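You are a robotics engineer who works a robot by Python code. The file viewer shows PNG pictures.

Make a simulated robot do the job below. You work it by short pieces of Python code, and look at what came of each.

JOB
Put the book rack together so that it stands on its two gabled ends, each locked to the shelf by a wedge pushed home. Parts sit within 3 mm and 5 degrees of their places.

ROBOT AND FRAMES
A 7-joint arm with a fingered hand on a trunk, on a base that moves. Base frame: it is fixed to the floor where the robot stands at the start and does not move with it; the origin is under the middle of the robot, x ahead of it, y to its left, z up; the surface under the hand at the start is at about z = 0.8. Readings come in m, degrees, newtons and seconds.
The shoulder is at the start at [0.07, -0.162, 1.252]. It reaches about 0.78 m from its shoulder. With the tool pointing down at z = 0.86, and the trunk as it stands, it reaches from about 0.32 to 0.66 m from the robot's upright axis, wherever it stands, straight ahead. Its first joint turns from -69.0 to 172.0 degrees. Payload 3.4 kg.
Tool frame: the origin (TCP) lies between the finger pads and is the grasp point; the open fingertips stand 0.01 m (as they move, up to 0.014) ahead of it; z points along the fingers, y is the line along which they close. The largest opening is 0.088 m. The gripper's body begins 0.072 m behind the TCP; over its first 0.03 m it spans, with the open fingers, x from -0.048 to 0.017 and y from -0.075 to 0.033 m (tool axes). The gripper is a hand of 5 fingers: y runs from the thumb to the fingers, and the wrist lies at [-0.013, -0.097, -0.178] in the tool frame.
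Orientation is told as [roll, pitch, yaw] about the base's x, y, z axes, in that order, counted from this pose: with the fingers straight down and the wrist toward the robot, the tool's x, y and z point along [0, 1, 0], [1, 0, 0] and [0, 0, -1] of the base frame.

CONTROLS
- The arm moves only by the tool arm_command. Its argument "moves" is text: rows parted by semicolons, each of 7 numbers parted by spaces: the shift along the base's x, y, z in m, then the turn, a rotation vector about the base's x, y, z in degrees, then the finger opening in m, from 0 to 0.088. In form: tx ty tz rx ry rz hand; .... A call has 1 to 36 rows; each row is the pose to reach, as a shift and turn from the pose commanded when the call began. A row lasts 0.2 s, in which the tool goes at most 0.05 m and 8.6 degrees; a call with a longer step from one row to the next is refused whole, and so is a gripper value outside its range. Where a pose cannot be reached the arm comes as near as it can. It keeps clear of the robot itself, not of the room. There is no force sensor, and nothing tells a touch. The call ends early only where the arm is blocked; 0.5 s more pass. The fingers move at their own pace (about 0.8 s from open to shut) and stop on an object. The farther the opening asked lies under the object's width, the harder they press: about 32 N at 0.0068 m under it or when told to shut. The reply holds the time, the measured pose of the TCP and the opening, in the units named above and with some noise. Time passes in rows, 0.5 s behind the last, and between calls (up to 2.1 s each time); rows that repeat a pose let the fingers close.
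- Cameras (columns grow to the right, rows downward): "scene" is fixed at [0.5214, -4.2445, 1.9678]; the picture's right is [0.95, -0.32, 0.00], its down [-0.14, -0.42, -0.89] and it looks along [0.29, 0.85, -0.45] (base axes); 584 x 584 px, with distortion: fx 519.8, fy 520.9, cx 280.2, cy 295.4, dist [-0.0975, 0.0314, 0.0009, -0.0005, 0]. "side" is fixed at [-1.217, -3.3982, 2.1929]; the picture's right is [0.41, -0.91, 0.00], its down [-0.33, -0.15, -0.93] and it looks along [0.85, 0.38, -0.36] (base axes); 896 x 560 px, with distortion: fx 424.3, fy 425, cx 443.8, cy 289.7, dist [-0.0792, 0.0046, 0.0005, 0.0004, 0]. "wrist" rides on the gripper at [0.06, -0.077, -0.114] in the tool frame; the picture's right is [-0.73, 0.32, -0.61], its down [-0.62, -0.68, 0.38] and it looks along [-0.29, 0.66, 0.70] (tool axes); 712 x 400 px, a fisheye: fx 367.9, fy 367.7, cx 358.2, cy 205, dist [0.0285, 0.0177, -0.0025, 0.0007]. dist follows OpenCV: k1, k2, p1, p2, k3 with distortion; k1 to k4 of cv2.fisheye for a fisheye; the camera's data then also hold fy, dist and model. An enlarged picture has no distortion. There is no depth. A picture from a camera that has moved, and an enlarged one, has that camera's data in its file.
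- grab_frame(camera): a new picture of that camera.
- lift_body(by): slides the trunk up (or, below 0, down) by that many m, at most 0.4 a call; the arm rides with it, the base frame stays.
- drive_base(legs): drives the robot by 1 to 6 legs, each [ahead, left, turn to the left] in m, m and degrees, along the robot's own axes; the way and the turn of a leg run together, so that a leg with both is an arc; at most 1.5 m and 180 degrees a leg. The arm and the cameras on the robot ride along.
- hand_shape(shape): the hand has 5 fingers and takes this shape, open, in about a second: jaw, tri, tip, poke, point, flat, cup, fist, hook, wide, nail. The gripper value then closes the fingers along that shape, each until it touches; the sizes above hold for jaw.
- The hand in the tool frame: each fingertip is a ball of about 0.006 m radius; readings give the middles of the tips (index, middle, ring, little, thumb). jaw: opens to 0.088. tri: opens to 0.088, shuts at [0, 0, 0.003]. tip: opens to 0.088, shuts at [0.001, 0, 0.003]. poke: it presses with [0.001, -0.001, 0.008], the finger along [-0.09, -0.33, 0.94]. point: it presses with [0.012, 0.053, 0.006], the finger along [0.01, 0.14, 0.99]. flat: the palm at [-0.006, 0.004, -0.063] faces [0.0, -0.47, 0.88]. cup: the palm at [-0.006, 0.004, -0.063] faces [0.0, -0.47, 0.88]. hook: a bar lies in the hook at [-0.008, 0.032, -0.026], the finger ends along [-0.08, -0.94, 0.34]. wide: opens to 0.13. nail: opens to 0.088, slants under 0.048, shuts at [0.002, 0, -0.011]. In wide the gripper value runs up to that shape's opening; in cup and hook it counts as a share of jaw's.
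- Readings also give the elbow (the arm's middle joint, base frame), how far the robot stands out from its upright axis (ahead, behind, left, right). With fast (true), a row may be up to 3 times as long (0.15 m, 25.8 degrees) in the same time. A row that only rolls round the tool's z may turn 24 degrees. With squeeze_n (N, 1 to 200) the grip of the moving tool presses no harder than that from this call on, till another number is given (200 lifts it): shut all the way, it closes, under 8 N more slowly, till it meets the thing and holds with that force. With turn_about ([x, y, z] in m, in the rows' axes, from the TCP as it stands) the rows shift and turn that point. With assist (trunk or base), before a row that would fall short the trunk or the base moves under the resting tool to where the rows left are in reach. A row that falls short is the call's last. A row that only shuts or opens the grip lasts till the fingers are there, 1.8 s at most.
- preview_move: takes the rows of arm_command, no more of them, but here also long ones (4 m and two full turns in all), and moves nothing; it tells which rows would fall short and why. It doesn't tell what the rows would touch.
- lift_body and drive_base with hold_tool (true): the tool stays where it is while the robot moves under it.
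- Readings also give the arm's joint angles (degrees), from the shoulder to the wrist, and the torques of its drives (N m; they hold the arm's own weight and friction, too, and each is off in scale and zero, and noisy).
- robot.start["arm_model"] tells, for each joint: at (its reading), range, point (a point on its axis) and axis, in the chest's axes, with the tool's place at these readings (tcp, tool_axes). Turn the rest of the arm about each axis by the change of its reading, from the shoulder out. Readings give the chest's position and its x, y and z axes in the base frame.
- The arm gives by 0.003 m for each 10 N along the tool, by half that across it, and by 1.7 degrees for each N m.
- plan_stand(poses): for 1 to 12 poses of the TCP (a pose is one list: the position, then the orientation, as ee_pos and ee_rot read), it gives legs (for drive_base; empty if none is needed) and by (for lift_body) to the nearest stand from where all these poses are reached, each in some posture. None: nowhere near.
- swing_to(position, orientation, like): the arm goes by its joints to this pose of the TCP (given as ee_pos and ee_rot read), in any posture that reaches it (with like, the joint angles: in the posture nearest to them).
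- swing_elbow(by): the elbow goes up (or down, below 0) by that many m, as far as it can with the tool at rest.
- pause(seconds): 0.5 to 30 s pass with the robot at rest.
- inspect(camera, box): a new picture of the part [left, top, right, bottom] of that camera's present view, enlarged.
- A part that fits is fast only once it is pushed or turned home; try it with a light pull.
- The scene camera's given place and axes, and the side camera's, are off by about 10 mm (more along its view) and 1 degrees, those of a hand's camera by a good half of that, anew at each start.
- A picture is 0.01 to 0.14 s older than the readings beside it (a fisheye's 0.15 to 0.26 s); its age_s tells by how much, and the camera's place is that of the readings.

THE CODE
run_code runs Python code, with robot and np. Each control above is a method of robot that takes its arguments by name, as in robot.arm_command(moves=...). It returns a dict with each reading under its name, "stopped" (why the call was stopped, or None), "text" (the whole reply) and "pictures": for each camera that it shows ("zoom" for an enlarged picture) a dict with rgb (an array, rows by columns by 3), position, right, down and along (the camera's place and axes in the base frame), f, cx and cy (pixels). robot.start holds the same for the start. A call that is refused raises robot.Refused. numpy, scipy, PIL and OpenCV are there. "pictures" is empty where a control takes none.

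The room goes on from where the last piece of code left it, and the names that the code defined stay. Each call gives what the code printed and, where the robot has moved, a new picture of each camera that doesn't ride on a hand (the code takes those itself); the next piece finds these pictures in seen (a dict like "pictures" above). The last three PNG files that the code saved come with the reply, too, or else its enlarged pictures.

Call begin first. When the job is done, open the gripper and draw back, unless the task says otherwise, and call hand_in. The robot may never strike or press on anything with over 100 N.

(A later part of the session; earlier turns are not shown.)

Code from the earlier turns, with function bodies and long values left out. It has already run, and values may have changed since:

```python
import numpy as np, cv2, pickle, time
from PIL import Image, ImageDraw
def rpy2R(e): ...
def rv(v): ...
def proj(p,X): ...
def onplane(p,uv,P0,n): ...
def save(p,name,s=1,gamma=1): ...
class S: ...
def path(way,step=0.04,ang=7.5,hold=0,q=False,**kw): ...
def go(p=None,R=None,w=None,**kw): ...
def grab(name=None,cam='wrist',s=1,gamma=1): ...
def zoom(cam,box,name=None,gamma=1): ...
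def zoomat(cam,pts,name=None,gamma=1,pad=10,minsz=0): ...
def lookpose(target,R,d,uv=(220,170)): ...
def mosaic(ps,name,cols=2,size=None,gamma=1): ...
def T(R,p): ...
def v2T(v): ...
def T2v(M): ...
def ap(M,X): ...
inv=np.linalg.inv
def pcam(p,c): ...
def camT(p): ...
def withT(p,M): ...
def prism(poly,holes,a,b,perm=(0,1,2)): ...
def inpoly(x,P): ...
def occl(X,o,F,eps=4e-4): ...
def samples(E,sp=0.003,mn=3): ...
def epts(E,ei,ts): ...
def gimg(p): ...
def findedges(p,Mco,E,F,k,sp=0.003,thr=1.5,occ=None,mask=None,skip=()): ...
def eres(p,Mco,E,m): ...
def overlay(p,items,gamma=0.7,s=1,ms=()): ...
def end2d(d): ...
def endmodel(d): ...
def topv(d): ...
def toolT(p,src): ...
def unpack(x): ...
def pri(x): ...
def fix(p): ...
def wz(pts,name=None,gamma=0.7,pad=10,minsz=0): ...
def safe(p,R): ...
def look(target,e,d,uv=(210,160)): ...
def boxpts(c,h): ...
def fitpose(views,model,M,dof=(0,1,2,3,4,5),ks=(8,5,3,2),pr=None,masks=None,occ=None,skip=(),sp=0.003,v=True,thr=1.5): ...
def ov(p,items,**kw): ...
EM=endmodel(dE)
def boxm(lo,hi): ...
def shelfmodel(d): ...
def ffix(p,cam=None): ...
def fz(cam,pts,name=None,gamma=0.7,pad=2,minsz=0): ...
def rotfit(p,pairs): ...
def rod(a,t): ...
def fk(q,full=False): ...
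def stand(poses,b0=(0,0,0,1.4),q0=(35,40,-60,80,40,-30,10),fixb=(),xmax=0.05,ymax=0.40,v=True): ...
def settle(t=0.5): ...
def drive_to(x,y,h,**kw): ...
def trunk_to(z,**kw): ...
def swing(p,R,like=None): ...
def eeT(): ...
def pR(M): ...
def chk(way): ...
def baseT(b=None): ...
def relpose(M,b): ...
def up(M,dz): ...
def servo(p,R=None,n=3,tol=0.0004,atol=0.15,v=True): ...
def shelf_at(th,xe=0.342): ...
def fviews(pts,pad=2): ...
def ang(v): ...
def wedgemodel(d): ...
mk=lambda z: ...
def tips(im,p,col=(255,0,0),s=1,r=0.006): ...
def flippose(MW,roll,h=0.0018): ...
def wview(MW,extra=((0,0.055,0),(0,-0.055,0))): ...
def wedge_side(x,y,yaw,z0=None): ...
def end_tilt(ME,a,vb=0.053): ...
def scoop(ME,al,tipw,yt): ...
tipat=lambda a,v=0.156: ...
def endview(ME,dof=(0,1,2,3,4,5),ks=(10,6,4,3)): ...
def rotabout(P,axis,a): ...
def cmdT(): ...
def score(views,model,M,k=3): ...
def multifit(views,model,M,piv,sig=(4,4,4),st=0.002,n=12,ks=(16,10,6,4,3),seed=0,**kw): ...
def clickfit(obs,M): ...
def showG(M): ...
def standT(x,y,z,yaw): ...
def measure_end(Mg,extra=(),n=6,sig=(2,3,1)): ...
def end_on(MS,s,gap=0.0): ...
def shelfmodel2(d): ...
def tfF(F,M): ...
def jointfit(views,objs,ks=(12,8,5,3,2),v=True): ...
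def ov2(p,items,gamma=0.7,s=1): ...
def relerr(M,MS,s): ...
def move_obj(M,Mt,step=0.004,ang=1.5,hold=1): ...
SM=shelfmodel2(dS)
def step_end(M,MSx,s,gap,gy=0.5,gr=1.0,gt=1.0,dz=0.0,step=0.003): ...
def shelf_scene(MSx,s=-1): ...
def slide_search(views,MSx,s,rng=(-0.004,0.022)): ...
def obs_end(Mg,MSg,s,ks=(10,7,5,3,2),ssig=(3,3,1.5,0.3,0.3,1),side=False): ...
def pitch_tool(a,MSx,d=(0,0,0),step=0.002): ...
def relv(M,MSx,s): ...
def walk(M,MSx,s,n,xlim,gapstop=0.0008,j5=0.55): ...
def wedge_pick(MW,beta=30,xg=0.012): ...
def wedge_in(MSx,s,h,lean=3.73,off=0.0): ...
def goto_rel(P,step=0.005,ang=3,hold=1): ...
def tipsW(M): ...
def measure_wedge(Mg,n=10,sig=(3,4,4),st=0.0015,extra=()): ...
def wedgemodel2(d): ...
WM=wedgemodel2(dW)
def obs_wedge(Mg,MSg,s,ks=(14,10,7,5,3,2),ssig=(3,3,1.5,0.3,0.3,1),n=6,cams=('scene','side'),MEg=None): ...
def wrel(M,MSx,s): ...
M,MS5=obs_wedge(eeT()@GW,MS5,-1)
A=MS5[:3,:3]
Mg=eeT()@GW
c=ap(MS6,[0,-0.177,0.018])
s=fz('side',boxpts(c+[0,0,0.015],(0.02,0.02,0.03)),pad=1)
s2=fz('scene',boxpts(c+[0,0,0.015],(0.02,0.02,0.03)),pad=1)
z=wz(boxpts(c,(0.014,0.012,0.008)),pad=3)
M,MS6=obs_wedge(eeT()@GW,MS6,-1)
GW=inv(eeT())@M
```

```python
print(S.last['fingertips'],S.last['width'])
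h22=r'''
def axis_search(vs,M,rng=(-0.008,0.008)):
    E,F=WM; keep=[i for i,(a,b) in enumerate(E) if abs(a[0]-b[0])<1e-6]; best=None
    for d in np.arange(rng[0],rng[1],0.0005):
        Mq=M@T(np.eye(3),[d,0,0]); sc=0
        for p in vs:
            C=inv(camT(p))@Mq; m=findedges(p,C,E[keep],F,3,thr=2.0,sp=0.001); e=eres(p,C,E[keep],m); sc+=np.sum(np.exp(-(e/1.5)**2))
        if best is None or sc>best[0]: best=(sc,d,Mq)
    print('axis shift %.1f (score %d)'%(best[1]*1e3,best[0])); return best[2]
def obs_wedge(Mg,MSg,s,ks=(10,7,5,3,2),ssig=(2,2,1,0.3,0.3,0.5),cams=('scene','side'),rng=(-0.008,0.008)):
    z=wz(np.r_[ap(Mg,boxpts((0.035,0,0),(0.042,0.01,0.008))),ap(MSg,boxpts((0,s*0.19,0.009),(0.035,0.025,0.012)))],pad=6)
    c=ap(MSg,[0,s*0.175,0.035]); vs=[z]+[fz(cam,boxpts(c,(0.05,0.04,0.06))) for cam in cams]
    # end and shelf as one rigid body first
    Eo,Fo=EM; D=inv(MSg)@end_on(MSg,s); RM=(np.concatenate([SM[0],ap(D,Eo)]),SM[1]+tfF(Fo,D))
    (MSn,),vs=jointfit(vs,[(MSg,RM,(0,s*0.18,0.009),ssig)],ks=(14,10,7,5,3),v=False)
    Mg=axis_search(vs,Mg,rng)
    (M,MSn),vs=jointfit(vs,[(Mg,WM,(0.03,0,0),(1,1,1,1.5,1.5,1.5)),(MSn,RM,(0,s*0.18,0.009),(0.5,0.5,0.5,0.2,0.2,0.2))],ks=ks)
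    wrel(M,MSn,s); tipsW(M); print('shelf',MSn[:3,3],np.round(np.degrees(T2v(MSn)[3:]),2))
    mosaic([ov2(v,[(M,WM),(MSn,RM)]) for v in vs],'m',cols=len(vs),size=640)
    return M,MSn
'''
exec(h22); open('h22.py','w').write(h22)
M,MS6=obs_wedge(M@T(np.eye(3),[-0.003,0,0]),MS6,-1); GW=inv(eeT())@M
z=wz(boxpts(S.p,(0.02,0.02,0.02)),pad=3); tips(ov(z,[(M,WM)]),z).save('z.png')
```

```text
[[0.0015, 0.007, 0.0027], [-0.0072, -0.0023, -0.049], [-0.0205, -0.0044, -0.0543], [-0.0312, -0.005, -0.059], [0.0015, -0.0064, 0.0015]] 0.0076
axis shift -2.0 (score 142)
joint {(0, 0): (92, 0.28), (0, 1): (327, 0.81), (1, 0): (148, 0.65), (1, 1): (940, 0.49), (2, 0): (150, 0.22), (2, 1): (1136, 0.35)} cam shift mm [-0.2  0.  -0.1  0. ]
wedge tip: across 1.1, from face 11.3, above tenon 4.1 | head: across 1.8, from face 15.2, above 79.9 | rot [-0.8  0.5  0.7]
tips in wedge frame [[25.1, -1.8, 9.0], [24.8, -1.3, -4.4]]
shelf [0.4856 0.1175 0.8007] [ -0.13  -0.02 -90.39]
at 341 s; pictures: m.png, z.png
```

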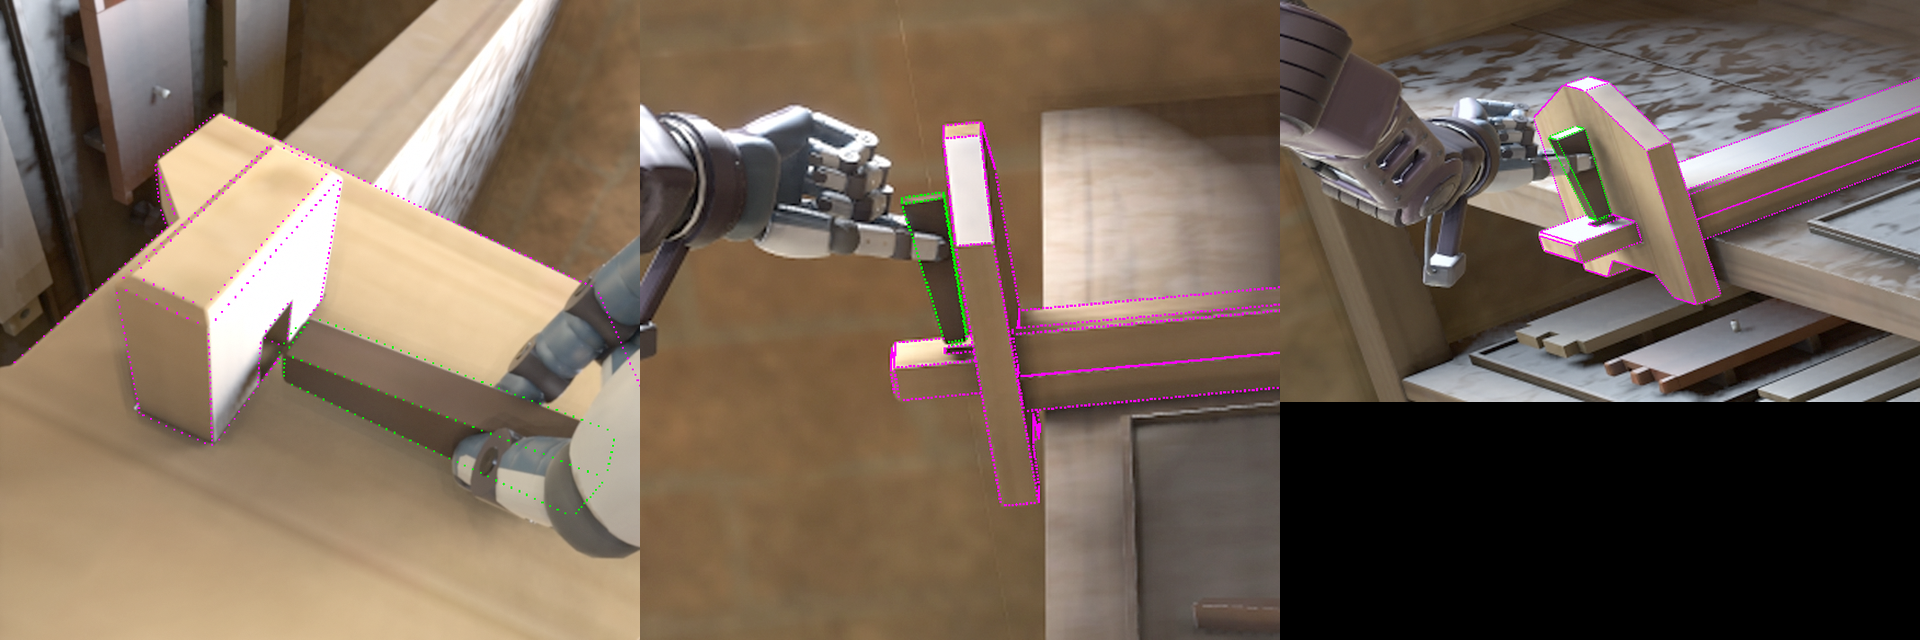

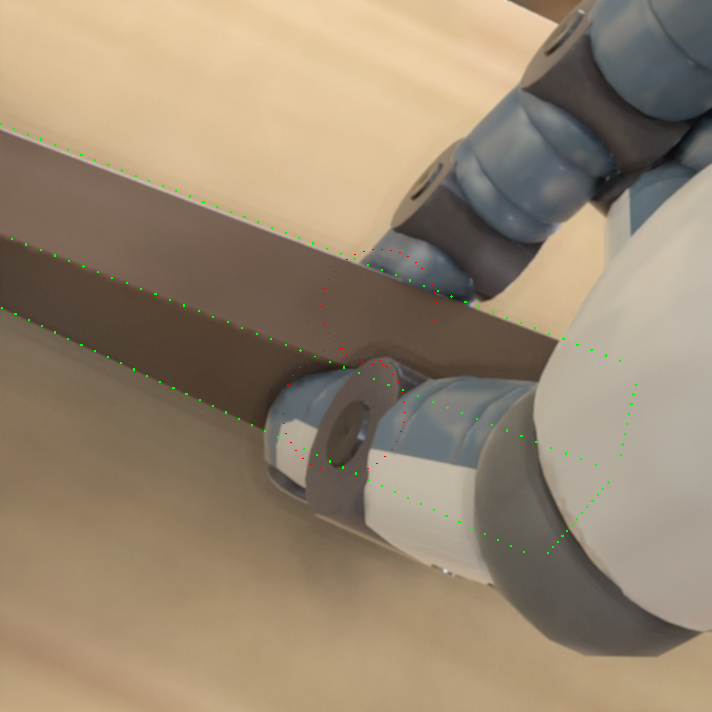

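```python
c=ap(MS6,[0,-0.177,0.018])
zt=wz(boxpts(c,(0.014,0.012,0.008)),pad=3); s2=fz('scene',boxpts(c+[0,0,0.01],(0.02,0.02,0.02)),pad=1); s=fz('side',boxpts(c+[0,0,0.01],(0.02,0.02,0.02)),pad=1)
def crop(p,X,h,sc):
    u,v=proj(p,X)[0]; u=int(u)-h; v=int(v)-h; q=dict(p); q.pop('g',None)
    q['rgb']=np.array(Image.fromarray(p['rgb'][max(v,0):v+2*h,max(u,0):u+2*h]).resize((2*h*sc,2*h*sc),Image.BICUBIC)); q['f']=p['f']*sc; q['cx']=(p['cx']-u+0.5)*sc-0.5; q['cy']=(p['cy']-v+0.5)*sc-0.5; return q
c2=crop(s2,c,50,7); c1=crop(s,c,50,7); print(s2['f'],s['f'])
mosaic([zt,c2,c1],'m',cols=3,gamma=0.7)
```

```text
7443.5 5555.8
at 341 s; pictures: none, as the robot has not moved
```

View /workdir/runs/start0/m.png

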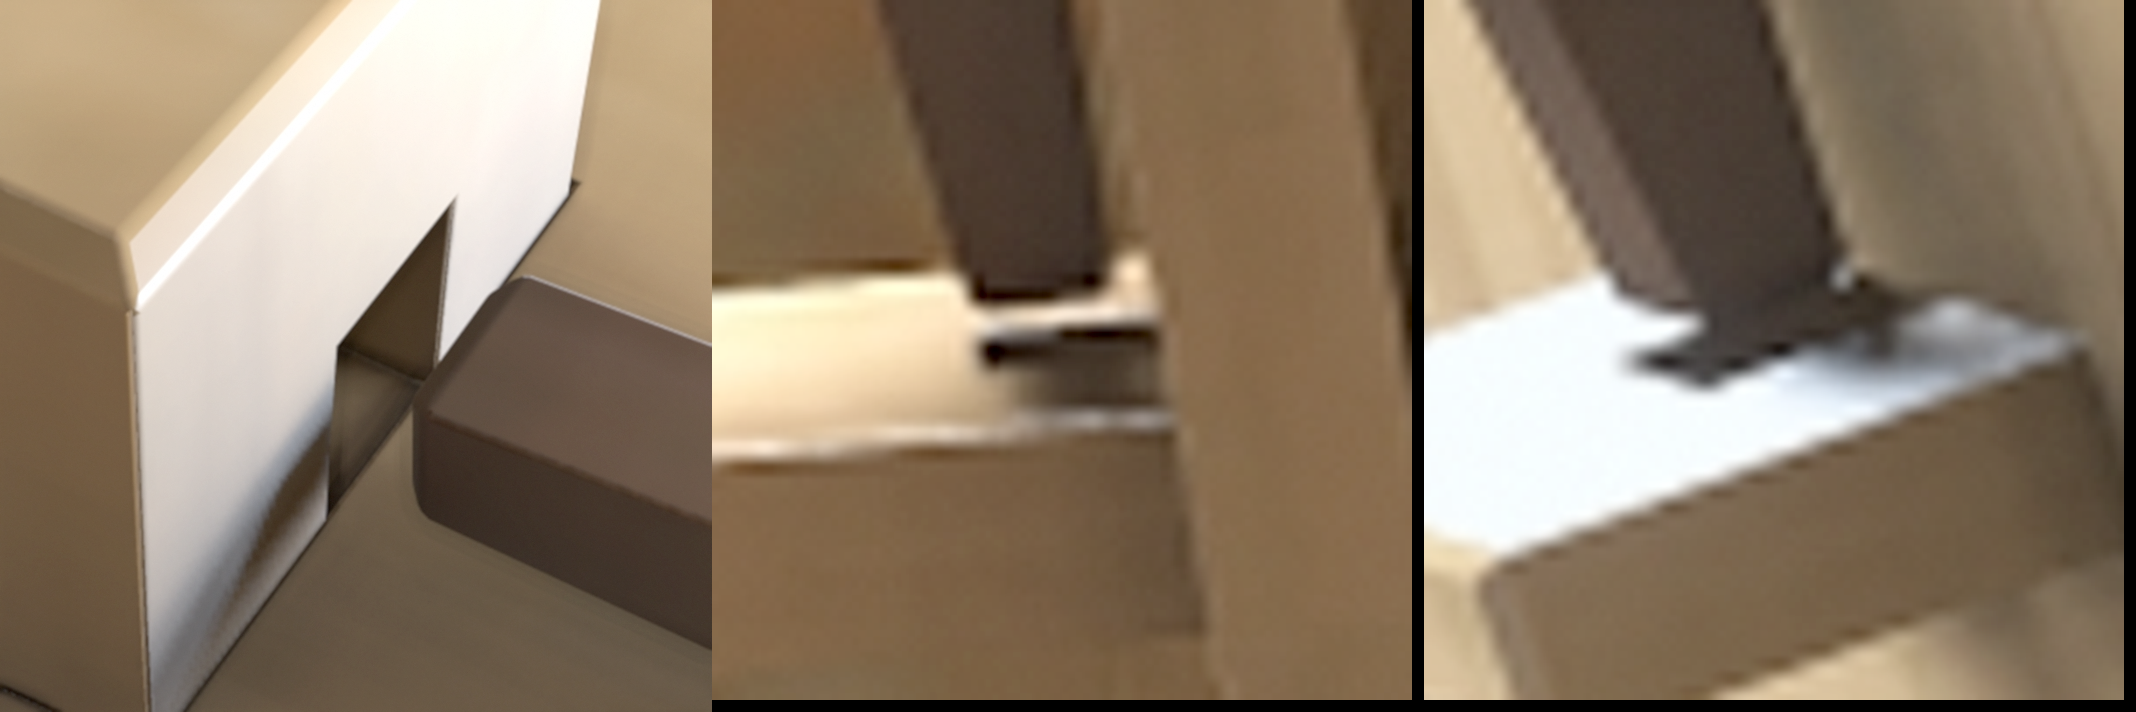

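```python
def inS(p,uv,along): return ap(inv(MS6),onplane(p,uv,ap(MS6,[0,-0.168-along,0]),MS6[:3,1]))*1000
for nm,uv,al in (('hole far',(458,195),0.0177),('hole near',(337,347),0.0177),('hole near at face',(327,517),0),('tenon far at face',(570,182),0),('tenon near tip',(135,310),0.042)):
    print(nm,inS(zt,uv,al))
for al in (0.0165,0.0185):
    print(al,inS(zt,(526,277),al),inS(zt,(427,410),al),inS(zt,(430,515),al-0.0106))
obs=[(zt,(0.0737,0.0053,0.006),(526,277)),(zt,(0.0737,0.0053,-0.006),(427,410)),(zt,(0.0737,-0.0053,-0.006),(430,515))]
for p,X,uv in obs: print(proj(p,ap(M,X)),uv)
print(proj(c2,ap(MS6,[[0,-0.1857,0.0175],[0.075,-0.168,0.0175]]))+[712,0],proj(c2,ap(M,[[0.0737,0.0053,0],[0.0737,-0.0053,0]]))+[712,0])
print(proj(c1,ap(MS6,[[0.0066,-0.1857,0.0175],[-0.0066,-0.1857,0.0175]]))+[1424,0],proj(c1,ap(M,[[0.0737,0.0053,0.006],[0.0737,0.0053,-0.006],[0.0737,-0.0053,-0.006]]))+[1424,0])
```

```text
hole far [  -6.8633 -185.7      17.7782]
hole near [   6.425  -185.7      17.6801]
hole near at face [   6.4808 -168.       17.8353]
tenon far at face [ -25.3949 -168.       17.6377]
tenon near tip [  24.6705 -210.       17.6421]
0.0165 [  -4.3061 -184.5      23.7515] [   6.9889 -184.5      23.6382] [   6.8453 -173.9      24.5359]
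0.0185 [  -2.8517 -186.5      24.3167] [   8.2564 -186.5      24.2053] [   8.0127 -175.9      25.0436]
[[528.0044 267.6641]] (526, 277)
[[422.9426 410.2804]] (427, 410)
[[420.573  513.1886]] (430, 515)
[[ 952.7429  373.1419]
 [1177.7242  600.3218]] [[ 952.9321  302.4817]
 [1091.4083  282.9779]]
[[1708.8962  418.0367]
 [1612.18    388.3959]] [[1615.542   319.9609]
 [1705.7585  347.2129]
 [1847.7393  289.    ]]
at 341 s; pictures: none, as the robot has not moved
```

```python
A=MS6[:3,:3]
go(S.p+A@[-0.0026,0.0042,-0.002],step=0.002,hold=1)
def tipviews(c):
    zt=wz(boxpts(c,(0.014,0.012,0.008)),pad=3); s2=fz('scene',boxpts(c+[0,0,0.01],(0.02,0.02,0.02)),pad=1); s=fz('side',boxpts(c+[0,0,0.01],(0.02,0.02,0.02)),pad=1)
    c2=crop(s2,c,50,7); c1=crop(s,c,50,7); mosaic([zt,c2,c1],'m',cols=3,gamma=0.7); return zt,c2,c1
zt,c2,c1=tipviews(c)
```

```text
t 342.4 pos [0.3067, 0.1214, 0.8737] rot [-68.4, -1.2, 92.6] w 0.0076 stop None 
  q [24.0, 51.3, -58.6, 67.7, -74.7, -24.8, 69.0] tq [8.17, 7.48, 4.01, 0.94, -0.19, -0.6, 0.07] elb [0.0254, -0.1417, 1.115] base [-0.3699, 0.0021, 45.2] chest [-0.3691, 0.0059, 1.2999]
  err mm [-0.3575 -0.1633  1.5686] deg [0.1578 0.2467 0.0201]
at 342 s; pictures: scene, side
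```

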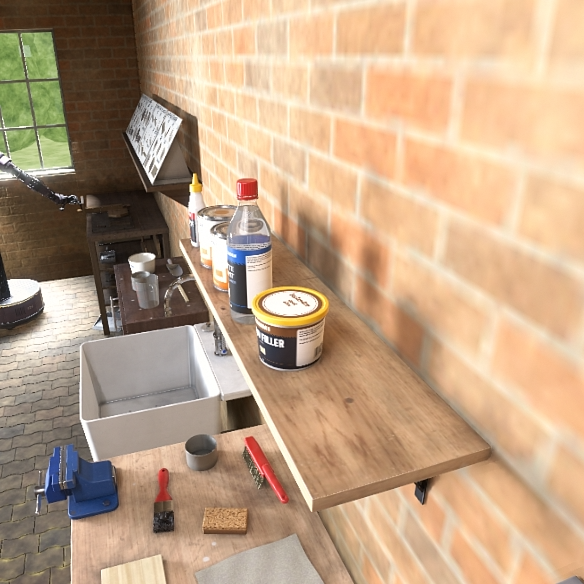

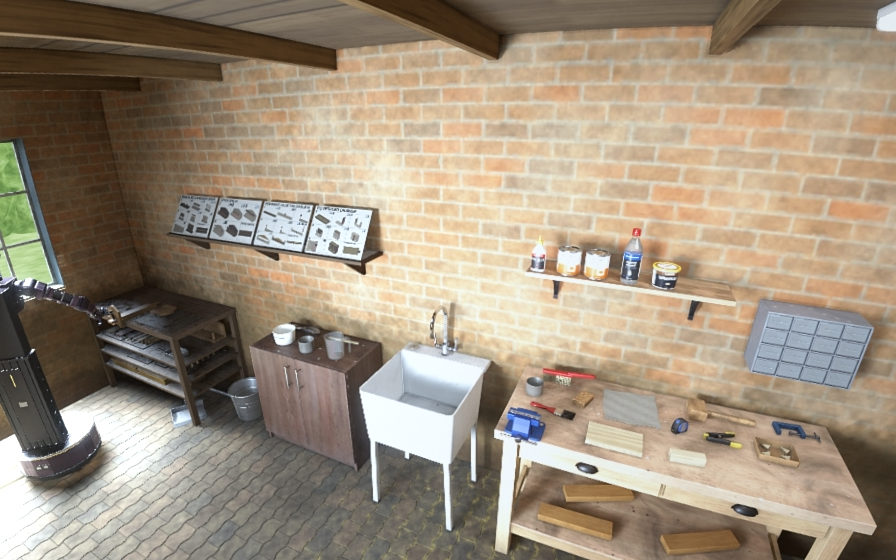

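View /workdir/runs/start0/m.png

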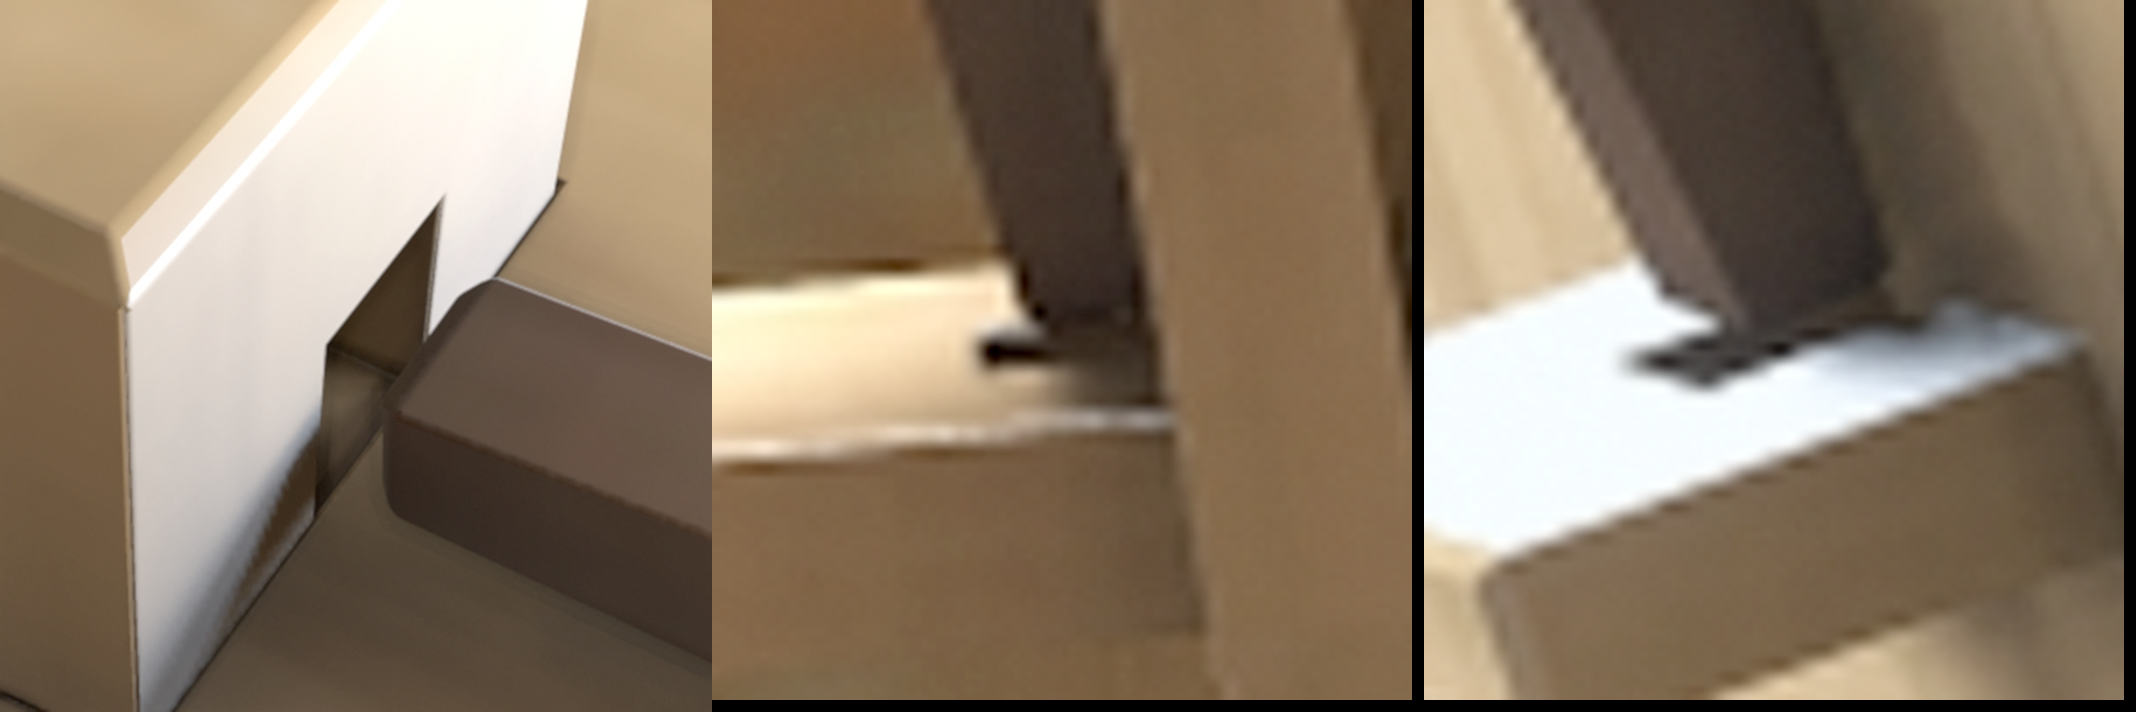

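```python
def across(p,hf,hn,wf,wn,al):
    h=(inS(p,hf,0.0177)+inS(p,hn,0.0177))/2; w=(inS(p,wf,al)+inS(p,wn,al))/2; print('across %.1f  chamfer start above %.1f'%(w[0]-h[0],w[2]-h[2])); return (w[0]-h[0])/1000
a=across(zt,(446,193),(327,345),(496,278),(397,408),0.0142)
def tipviews(c):
    zt=wz(boxpts(c,(0.014,0.012,0.008)),pad=3); s2=fz('scene',boxpts(c+[0,0,0.01],(0.02,0.02,0.02)),pad=1); s=fz('side',boxpts(c+[0,0,0.01],(0.02,0.02,0.02)),pad=1)
    c2=crop(s2,c,50,7); c1=crop(s,c,50,7); mosaic([zt,c2],'m',cols=2,gamma=0.7); save(c1,'m2.png',gamma=0.7); return zt,c2,c1
if abs(a)<0.002:
    go(S.p+A@[-a,0,0],step=0.002,q=True)
    go(S.p+A@[0,0.0003,-0.010],step=0.0025,hold=1); print(S.last['fingertips'])
    zt,c2,c1=tipviews(c)
```

```text
across 0.6  chamfer start above 4.4
t 344.3 pos [0.3086, 0.1234, 0.8638] rot [-68.4, -1.2, 92.6] w 0.0076 stop None 
  q [24.5, 49.6, -59.1, 64.3, -79.1, -24.8, 73.2] tq [7.76, 7.5, 3.68, 0.99, -0.2, -0.73, 0.02] elb [0.0209, -0.1376, 1.107] base [-0.3699, 0.0021, 45.2] chest [-0.3693, 0.0059, 1.2999]
  err mm [1.2507 1.2198 1.6699] deg [0.1578 0.2467 0.0201]
[[0.0015, 0.007, 0.0027], [-0.0072, -0.0023, -0.049], [-0.0205, -0.0044, -0.0543], [-0.0312, -0.005, -0.059], [0.0015, -0.0064, 0.0015]]
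at 344 s; pictures: scene, side, m.png, m2.png
```

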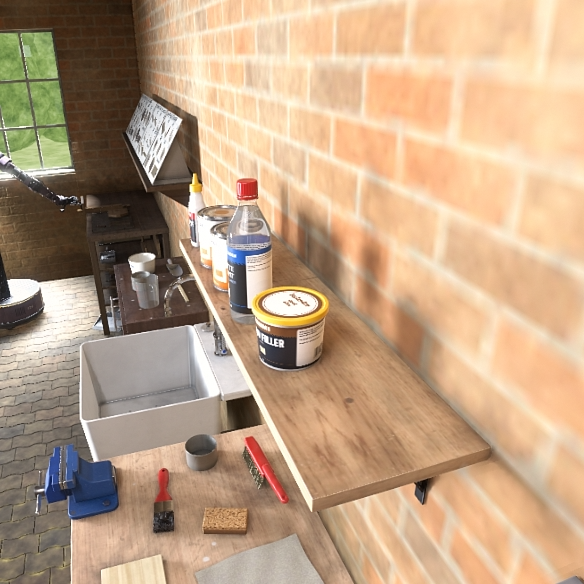

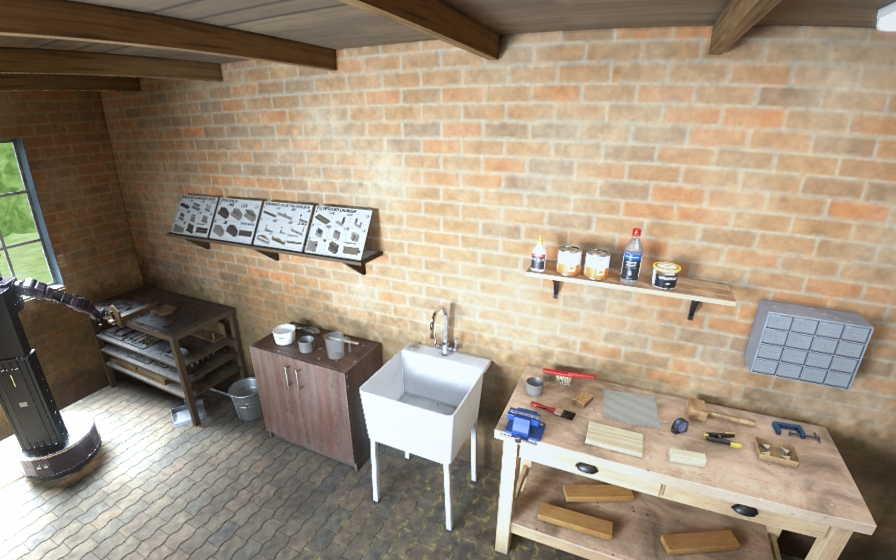

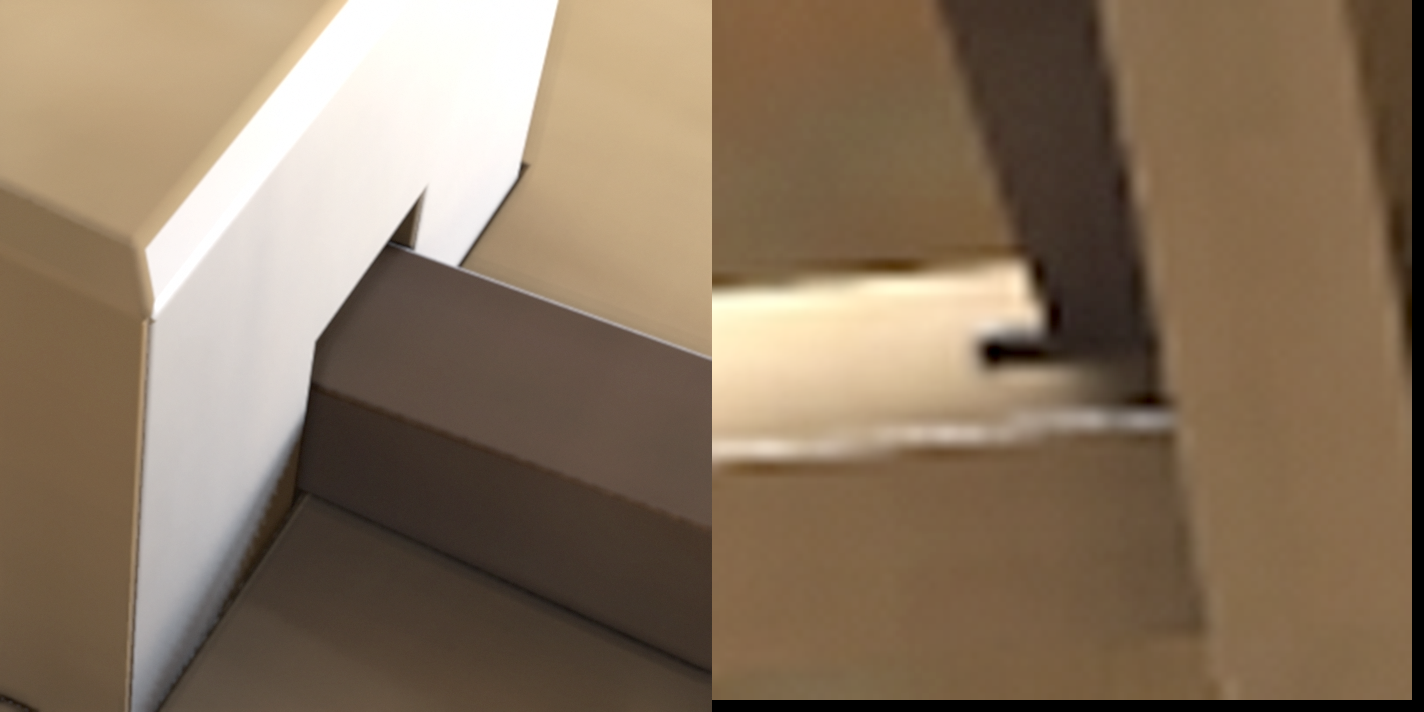

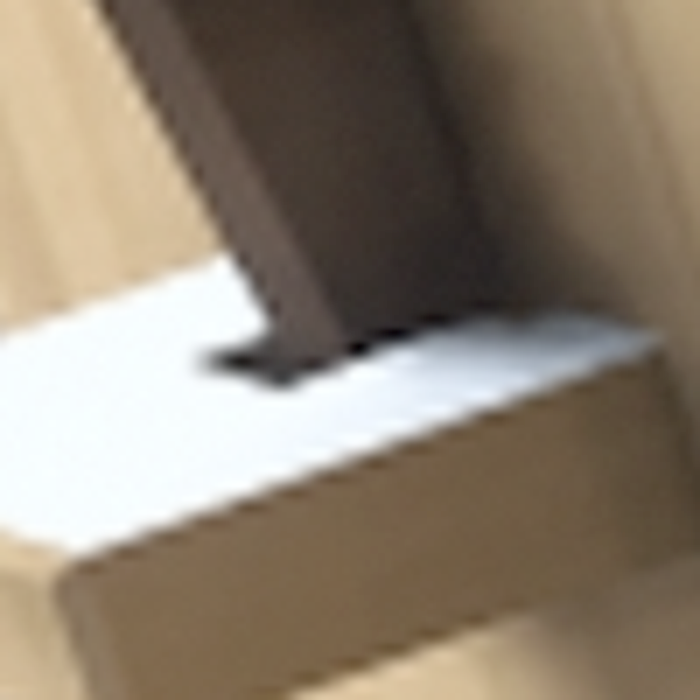

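```python
go(S.p+A@[0,-0.0008,-0.028],step=0.003,hold=1); print(S.last['fingertips'])
v1=fz('scene',boxpts(c+[0,0,0.01],(0.05,0.03,0.06)),pad=1); 
go(w=0.014,hold=2,q=True); go(w=0.03,hold=3,q=True)
v2=fz('scene',boxpts(c+[0,0,0.01],(0.05,0.03,0.06)),pad=1); zt=wz(boxpts(c,(0.03,0.025,0.035)),pad=3)
mosaic([v1,v2,zt],'m',cols=3,size=620,gamma=0.7)
```

```text
t 346.8 pos [0.3083, 0.1223, 0.836] rot [-68.5, -1.2, 92.6] w 0.0044 stop None 
  q [26.0, 45.1, -62.7, 54.7, -90.1, -27.1, 85.5] tq [7.53, 7.16, 3.71, 1.33, 0.02, -0.75, -0.04] elb [0.0155, -0.1172, 1.0925] base [-0.3699, 0.0021, 45.2] chest [-0.3691, 0.006, 1.2999]
  err mm [1.7857 0.1589 1.8689] deg [0.1623 0.1468 0.0182]
[[0.0009, 0.0072, 0.0034], [-0.0072, -0.0023, -0.049], [-0.0205, -0.0044, -0.0543], [-0.0312, -0.005, -0.059], [0.0015, -0.0064, 0.0015]]
at 350 s; pictures: scene, side, m.png
```

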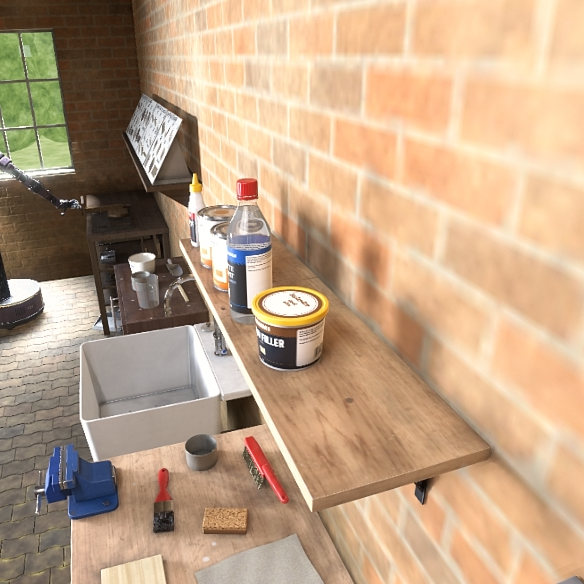

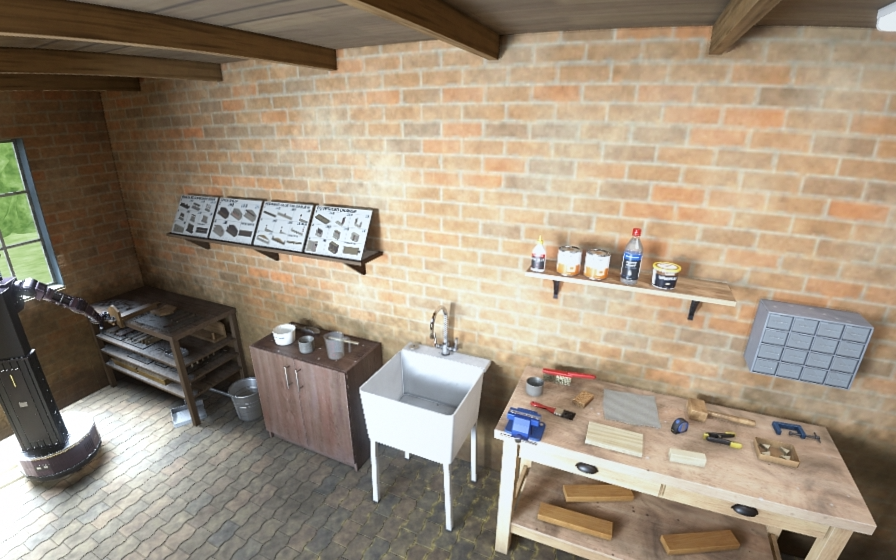

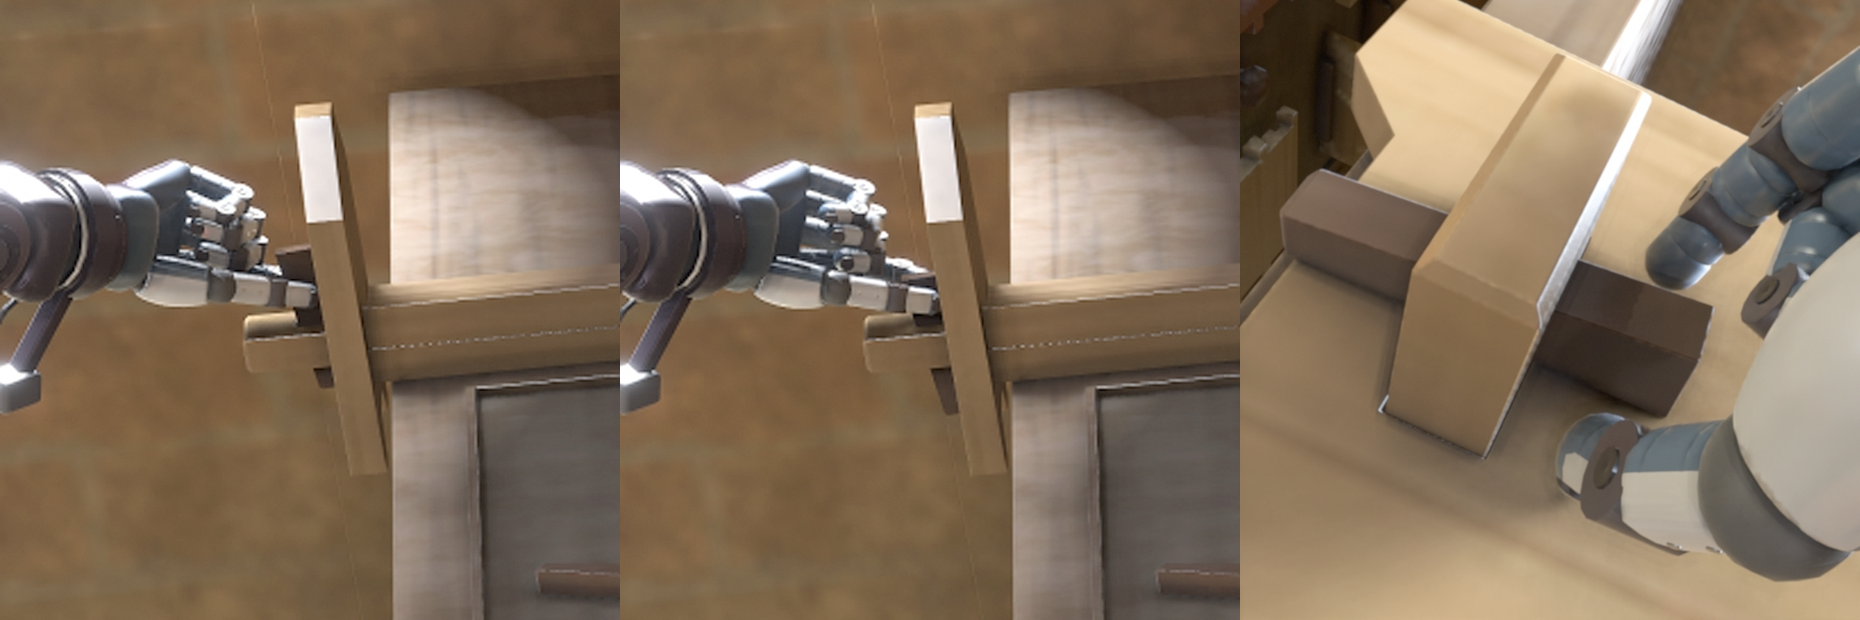

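```python
go(S.p+[-0.03,0,0.004],step=0.01,q=True); go(S.p+[-0.04,0,0.04],step=0.02,hold=1,q=True)
Mg=wedge_in(MS6,-1,0.024)
M,MS7=obs_wedge(Mg,MS6,-1)
r=robot.hand_shape(shape='poke'); S.last=r; print(r['width'],r['fingertips'])
Rp=rpy2R([0,-35,0]); head=M[:3,3]
chk([(head+[-0.06,0,0.06],Rp),(head+[-0.005,0,0.0],Rp)])
```

```text
axis shift -2.5 (score 121)
joint {(0, 0): (45, 0.33), (0, 1): (129, 0.33), (1, 0): (54, 0.31), (1, 1): (940, 0.46), (2, 0): (118, 0.31), (2, 1): (1097, 0.34)} cam shift mm [-0.1  0.  -0.  -0. ]
wedge tip: across -0.1, from face 5.3, above tenon -49.8 | head: across -1.3, from face 10.6, above 25.9 | rot [ 0.3 -0.9 -0.7]
tips in wedge frame [[-38.2, 63.3, 19.6], [-37.0, 63.2, -20.9]]
shelf [0.483  0.1169 0.801 ] [ -0.16  -0.03 -90.37]
0.0 [[0.0018, 0.0041, 0.0049], [-0.0079, -0.0029, -0.0386], [-0.0205, -0.0053, -0.0413], [-0.0324, -0.0082, -0.0461], [0.0095, 0.0015, -0.0334]]
every row is in reach
at 354 s; pictures: scene, side, m.png
```

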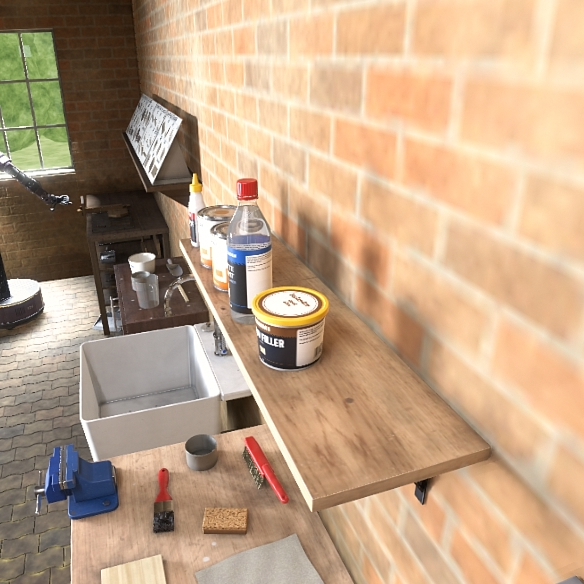

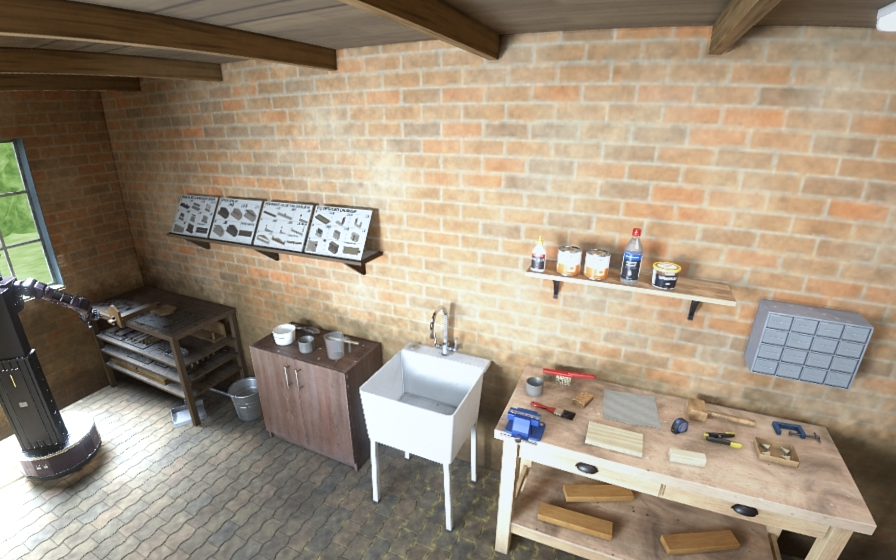

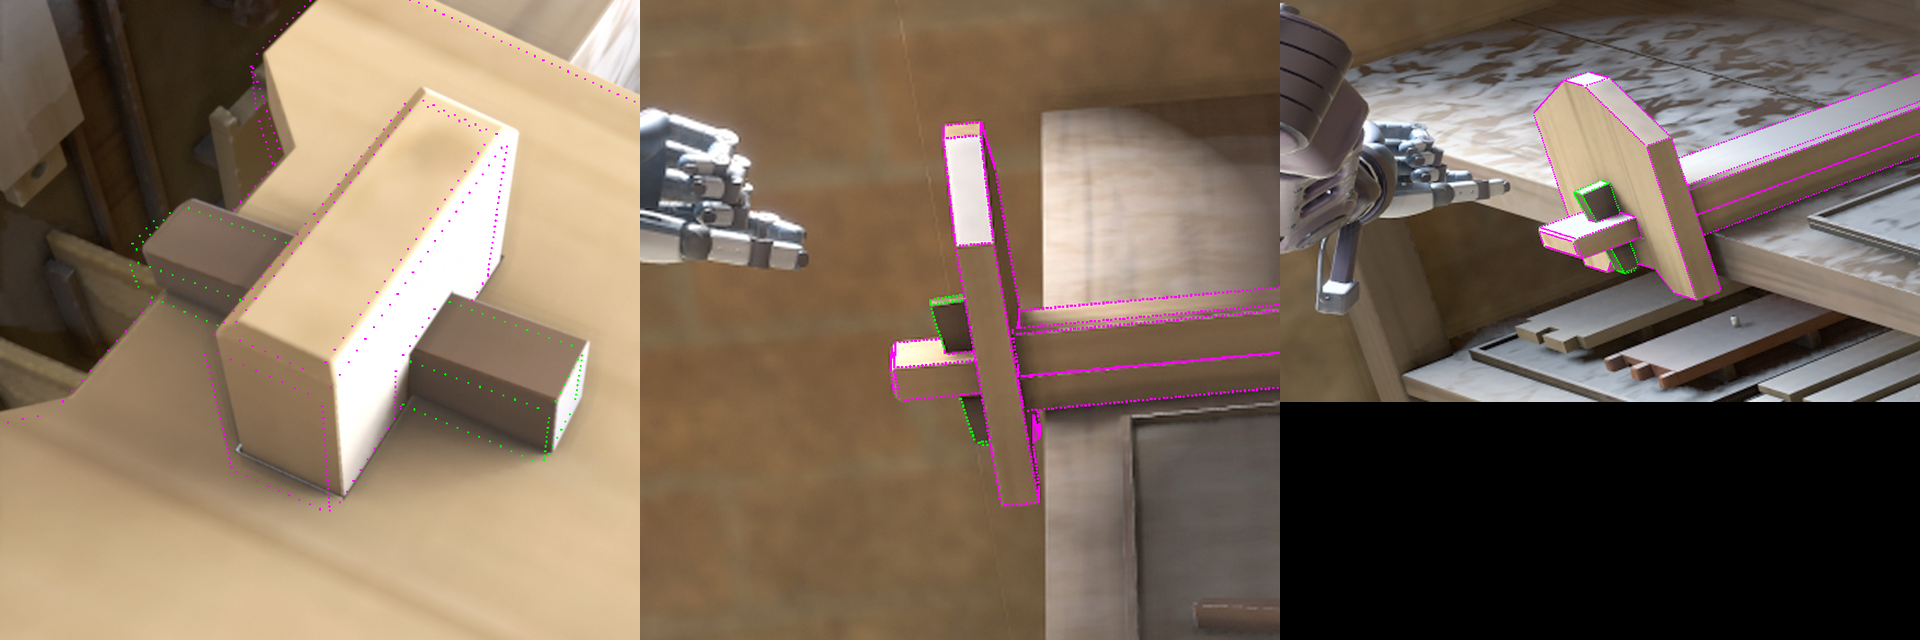

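```python
h23=r'''
def rigid(parts):
    return np.concatenate([ap(D,m[0]) for D,m in parts]),sum([tfF(m[1],D) for D,m in parts],[])
I4=np.eye(4)
def rackmodel(ends=(),wedges={}):
    return rigid([(I4,SM)]+[(end_on(I4,s),EM) for s in ends]+[(wedge_in(I4,s,h),WM) for s,h in wedges.items()])
def wedge_h(vs,MSx,s,ends,h0=0.024,v=True):
    """height of the wedge head over the tenon, by scanning"""
    out=[]; occ0=rackmodel(ends)[1]
    for h in np.arange(h0-0.012,h0+0.008,0.0004):
        Mq=wedge_in(MSx,s,h); E,F=WM; keep=[i for i,(a,b) in enumerate(E) if abs(a[0]-b[0])<1e-6]; occ=tfF(occ0,inv(Mq)@MSx); sc=0
        for p in vs:
            C=inv(camT(p))@Mq; m=findedges(p,C,E[keep],F,3,thr=2.0,sp=0.001,occ=occ); e=eres(p,C,E[keep],m); sc+=np.sum(np.exp(-(e/1.5)**2))
        out.append((sc,h))
    out=np.array(out); w=np.maximum(out[:,0]-0.7*out[:,0].max(),0); h=(w*out[:,1]).sum()/w.sum()
    if v: print('wedge head above tenon %.1f mm (score %d)'%(h*1e3,out[:,0].max()))
    return h
'''
exec(h23); open('h23.py','w').write(h23)
S.w=0.0
MSr=T(rv([0,0,-90.5]),[0.4885,0.1215,0.801]); head=wedge_in(MSr,-1,0.026)[:3,3]
path([(head+[-0.09,0,0.06],Rp,None),(head+[-0.03,0,0.035],Rp,None)],step=0.02,ang=6,hold=2); print(S.last['fingertips'])
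RM=rackmodel((-1,),{-1:0.026})
z=wz(ap(MSr,boxpts((0,-0.18,0.02),(0.06,0.035,0.04))))
Mw=multifit([z],RM,MSr,(0,-0.18,0.01),sig=(0.2,0.2,0.5),st=0.002,n=6,dof=(0,1,2,5),ks=(20,14,8,5,3)); print(Mw[:3,3],ang(Mw[:3,0]))
h=wedge_h([z],Mw,-1,(-1,))
s=fz('scene',boxpts(head,(0.06,0.03,0.06)))
mosaic([tips(ov2(z,[(Mw,rackmodel((-1,),{-1:h}))]),z),tips(ov2(s,[(Mw,RM)]),s)],'m')
```

```text
t 358.4 pos [0.2789, 0.1235, 0.8803] rot [0.2, -35.1, -0.3] w 0.0 stop None 
  q [12.0, 29.0, -22.2, 78.3, -42.9, -57.3, 89.7] tq [7.02, 5.7, 2.61, 3.86, -0.57, -0.09, -0.01] elb [-0.0494, -0.0982, 1.0369] base [-0.3699, 0.0021, 45.2] chest [-0.3692, 0.0075, 1.2996]
  err mm [-1.0118  0.4415  0.8   ] deg [ 0.1635 -0.1004 -0.1851]
[[0.0016, 0.001, 0.0035], [-0.0087, -0.0027, -0.0395], [-0.0212, -0.0059, -0.0477], [-0.0309, -0.007, -0.0517], [0.0052, -0.0021, -0.0349]]
score 192
[0.4856 0.1216 0.8   ] -90.64674404975102
wedge head above tenon 25.3 mm (score 43)
at 358 s; pictures: scene, side, m.png
```

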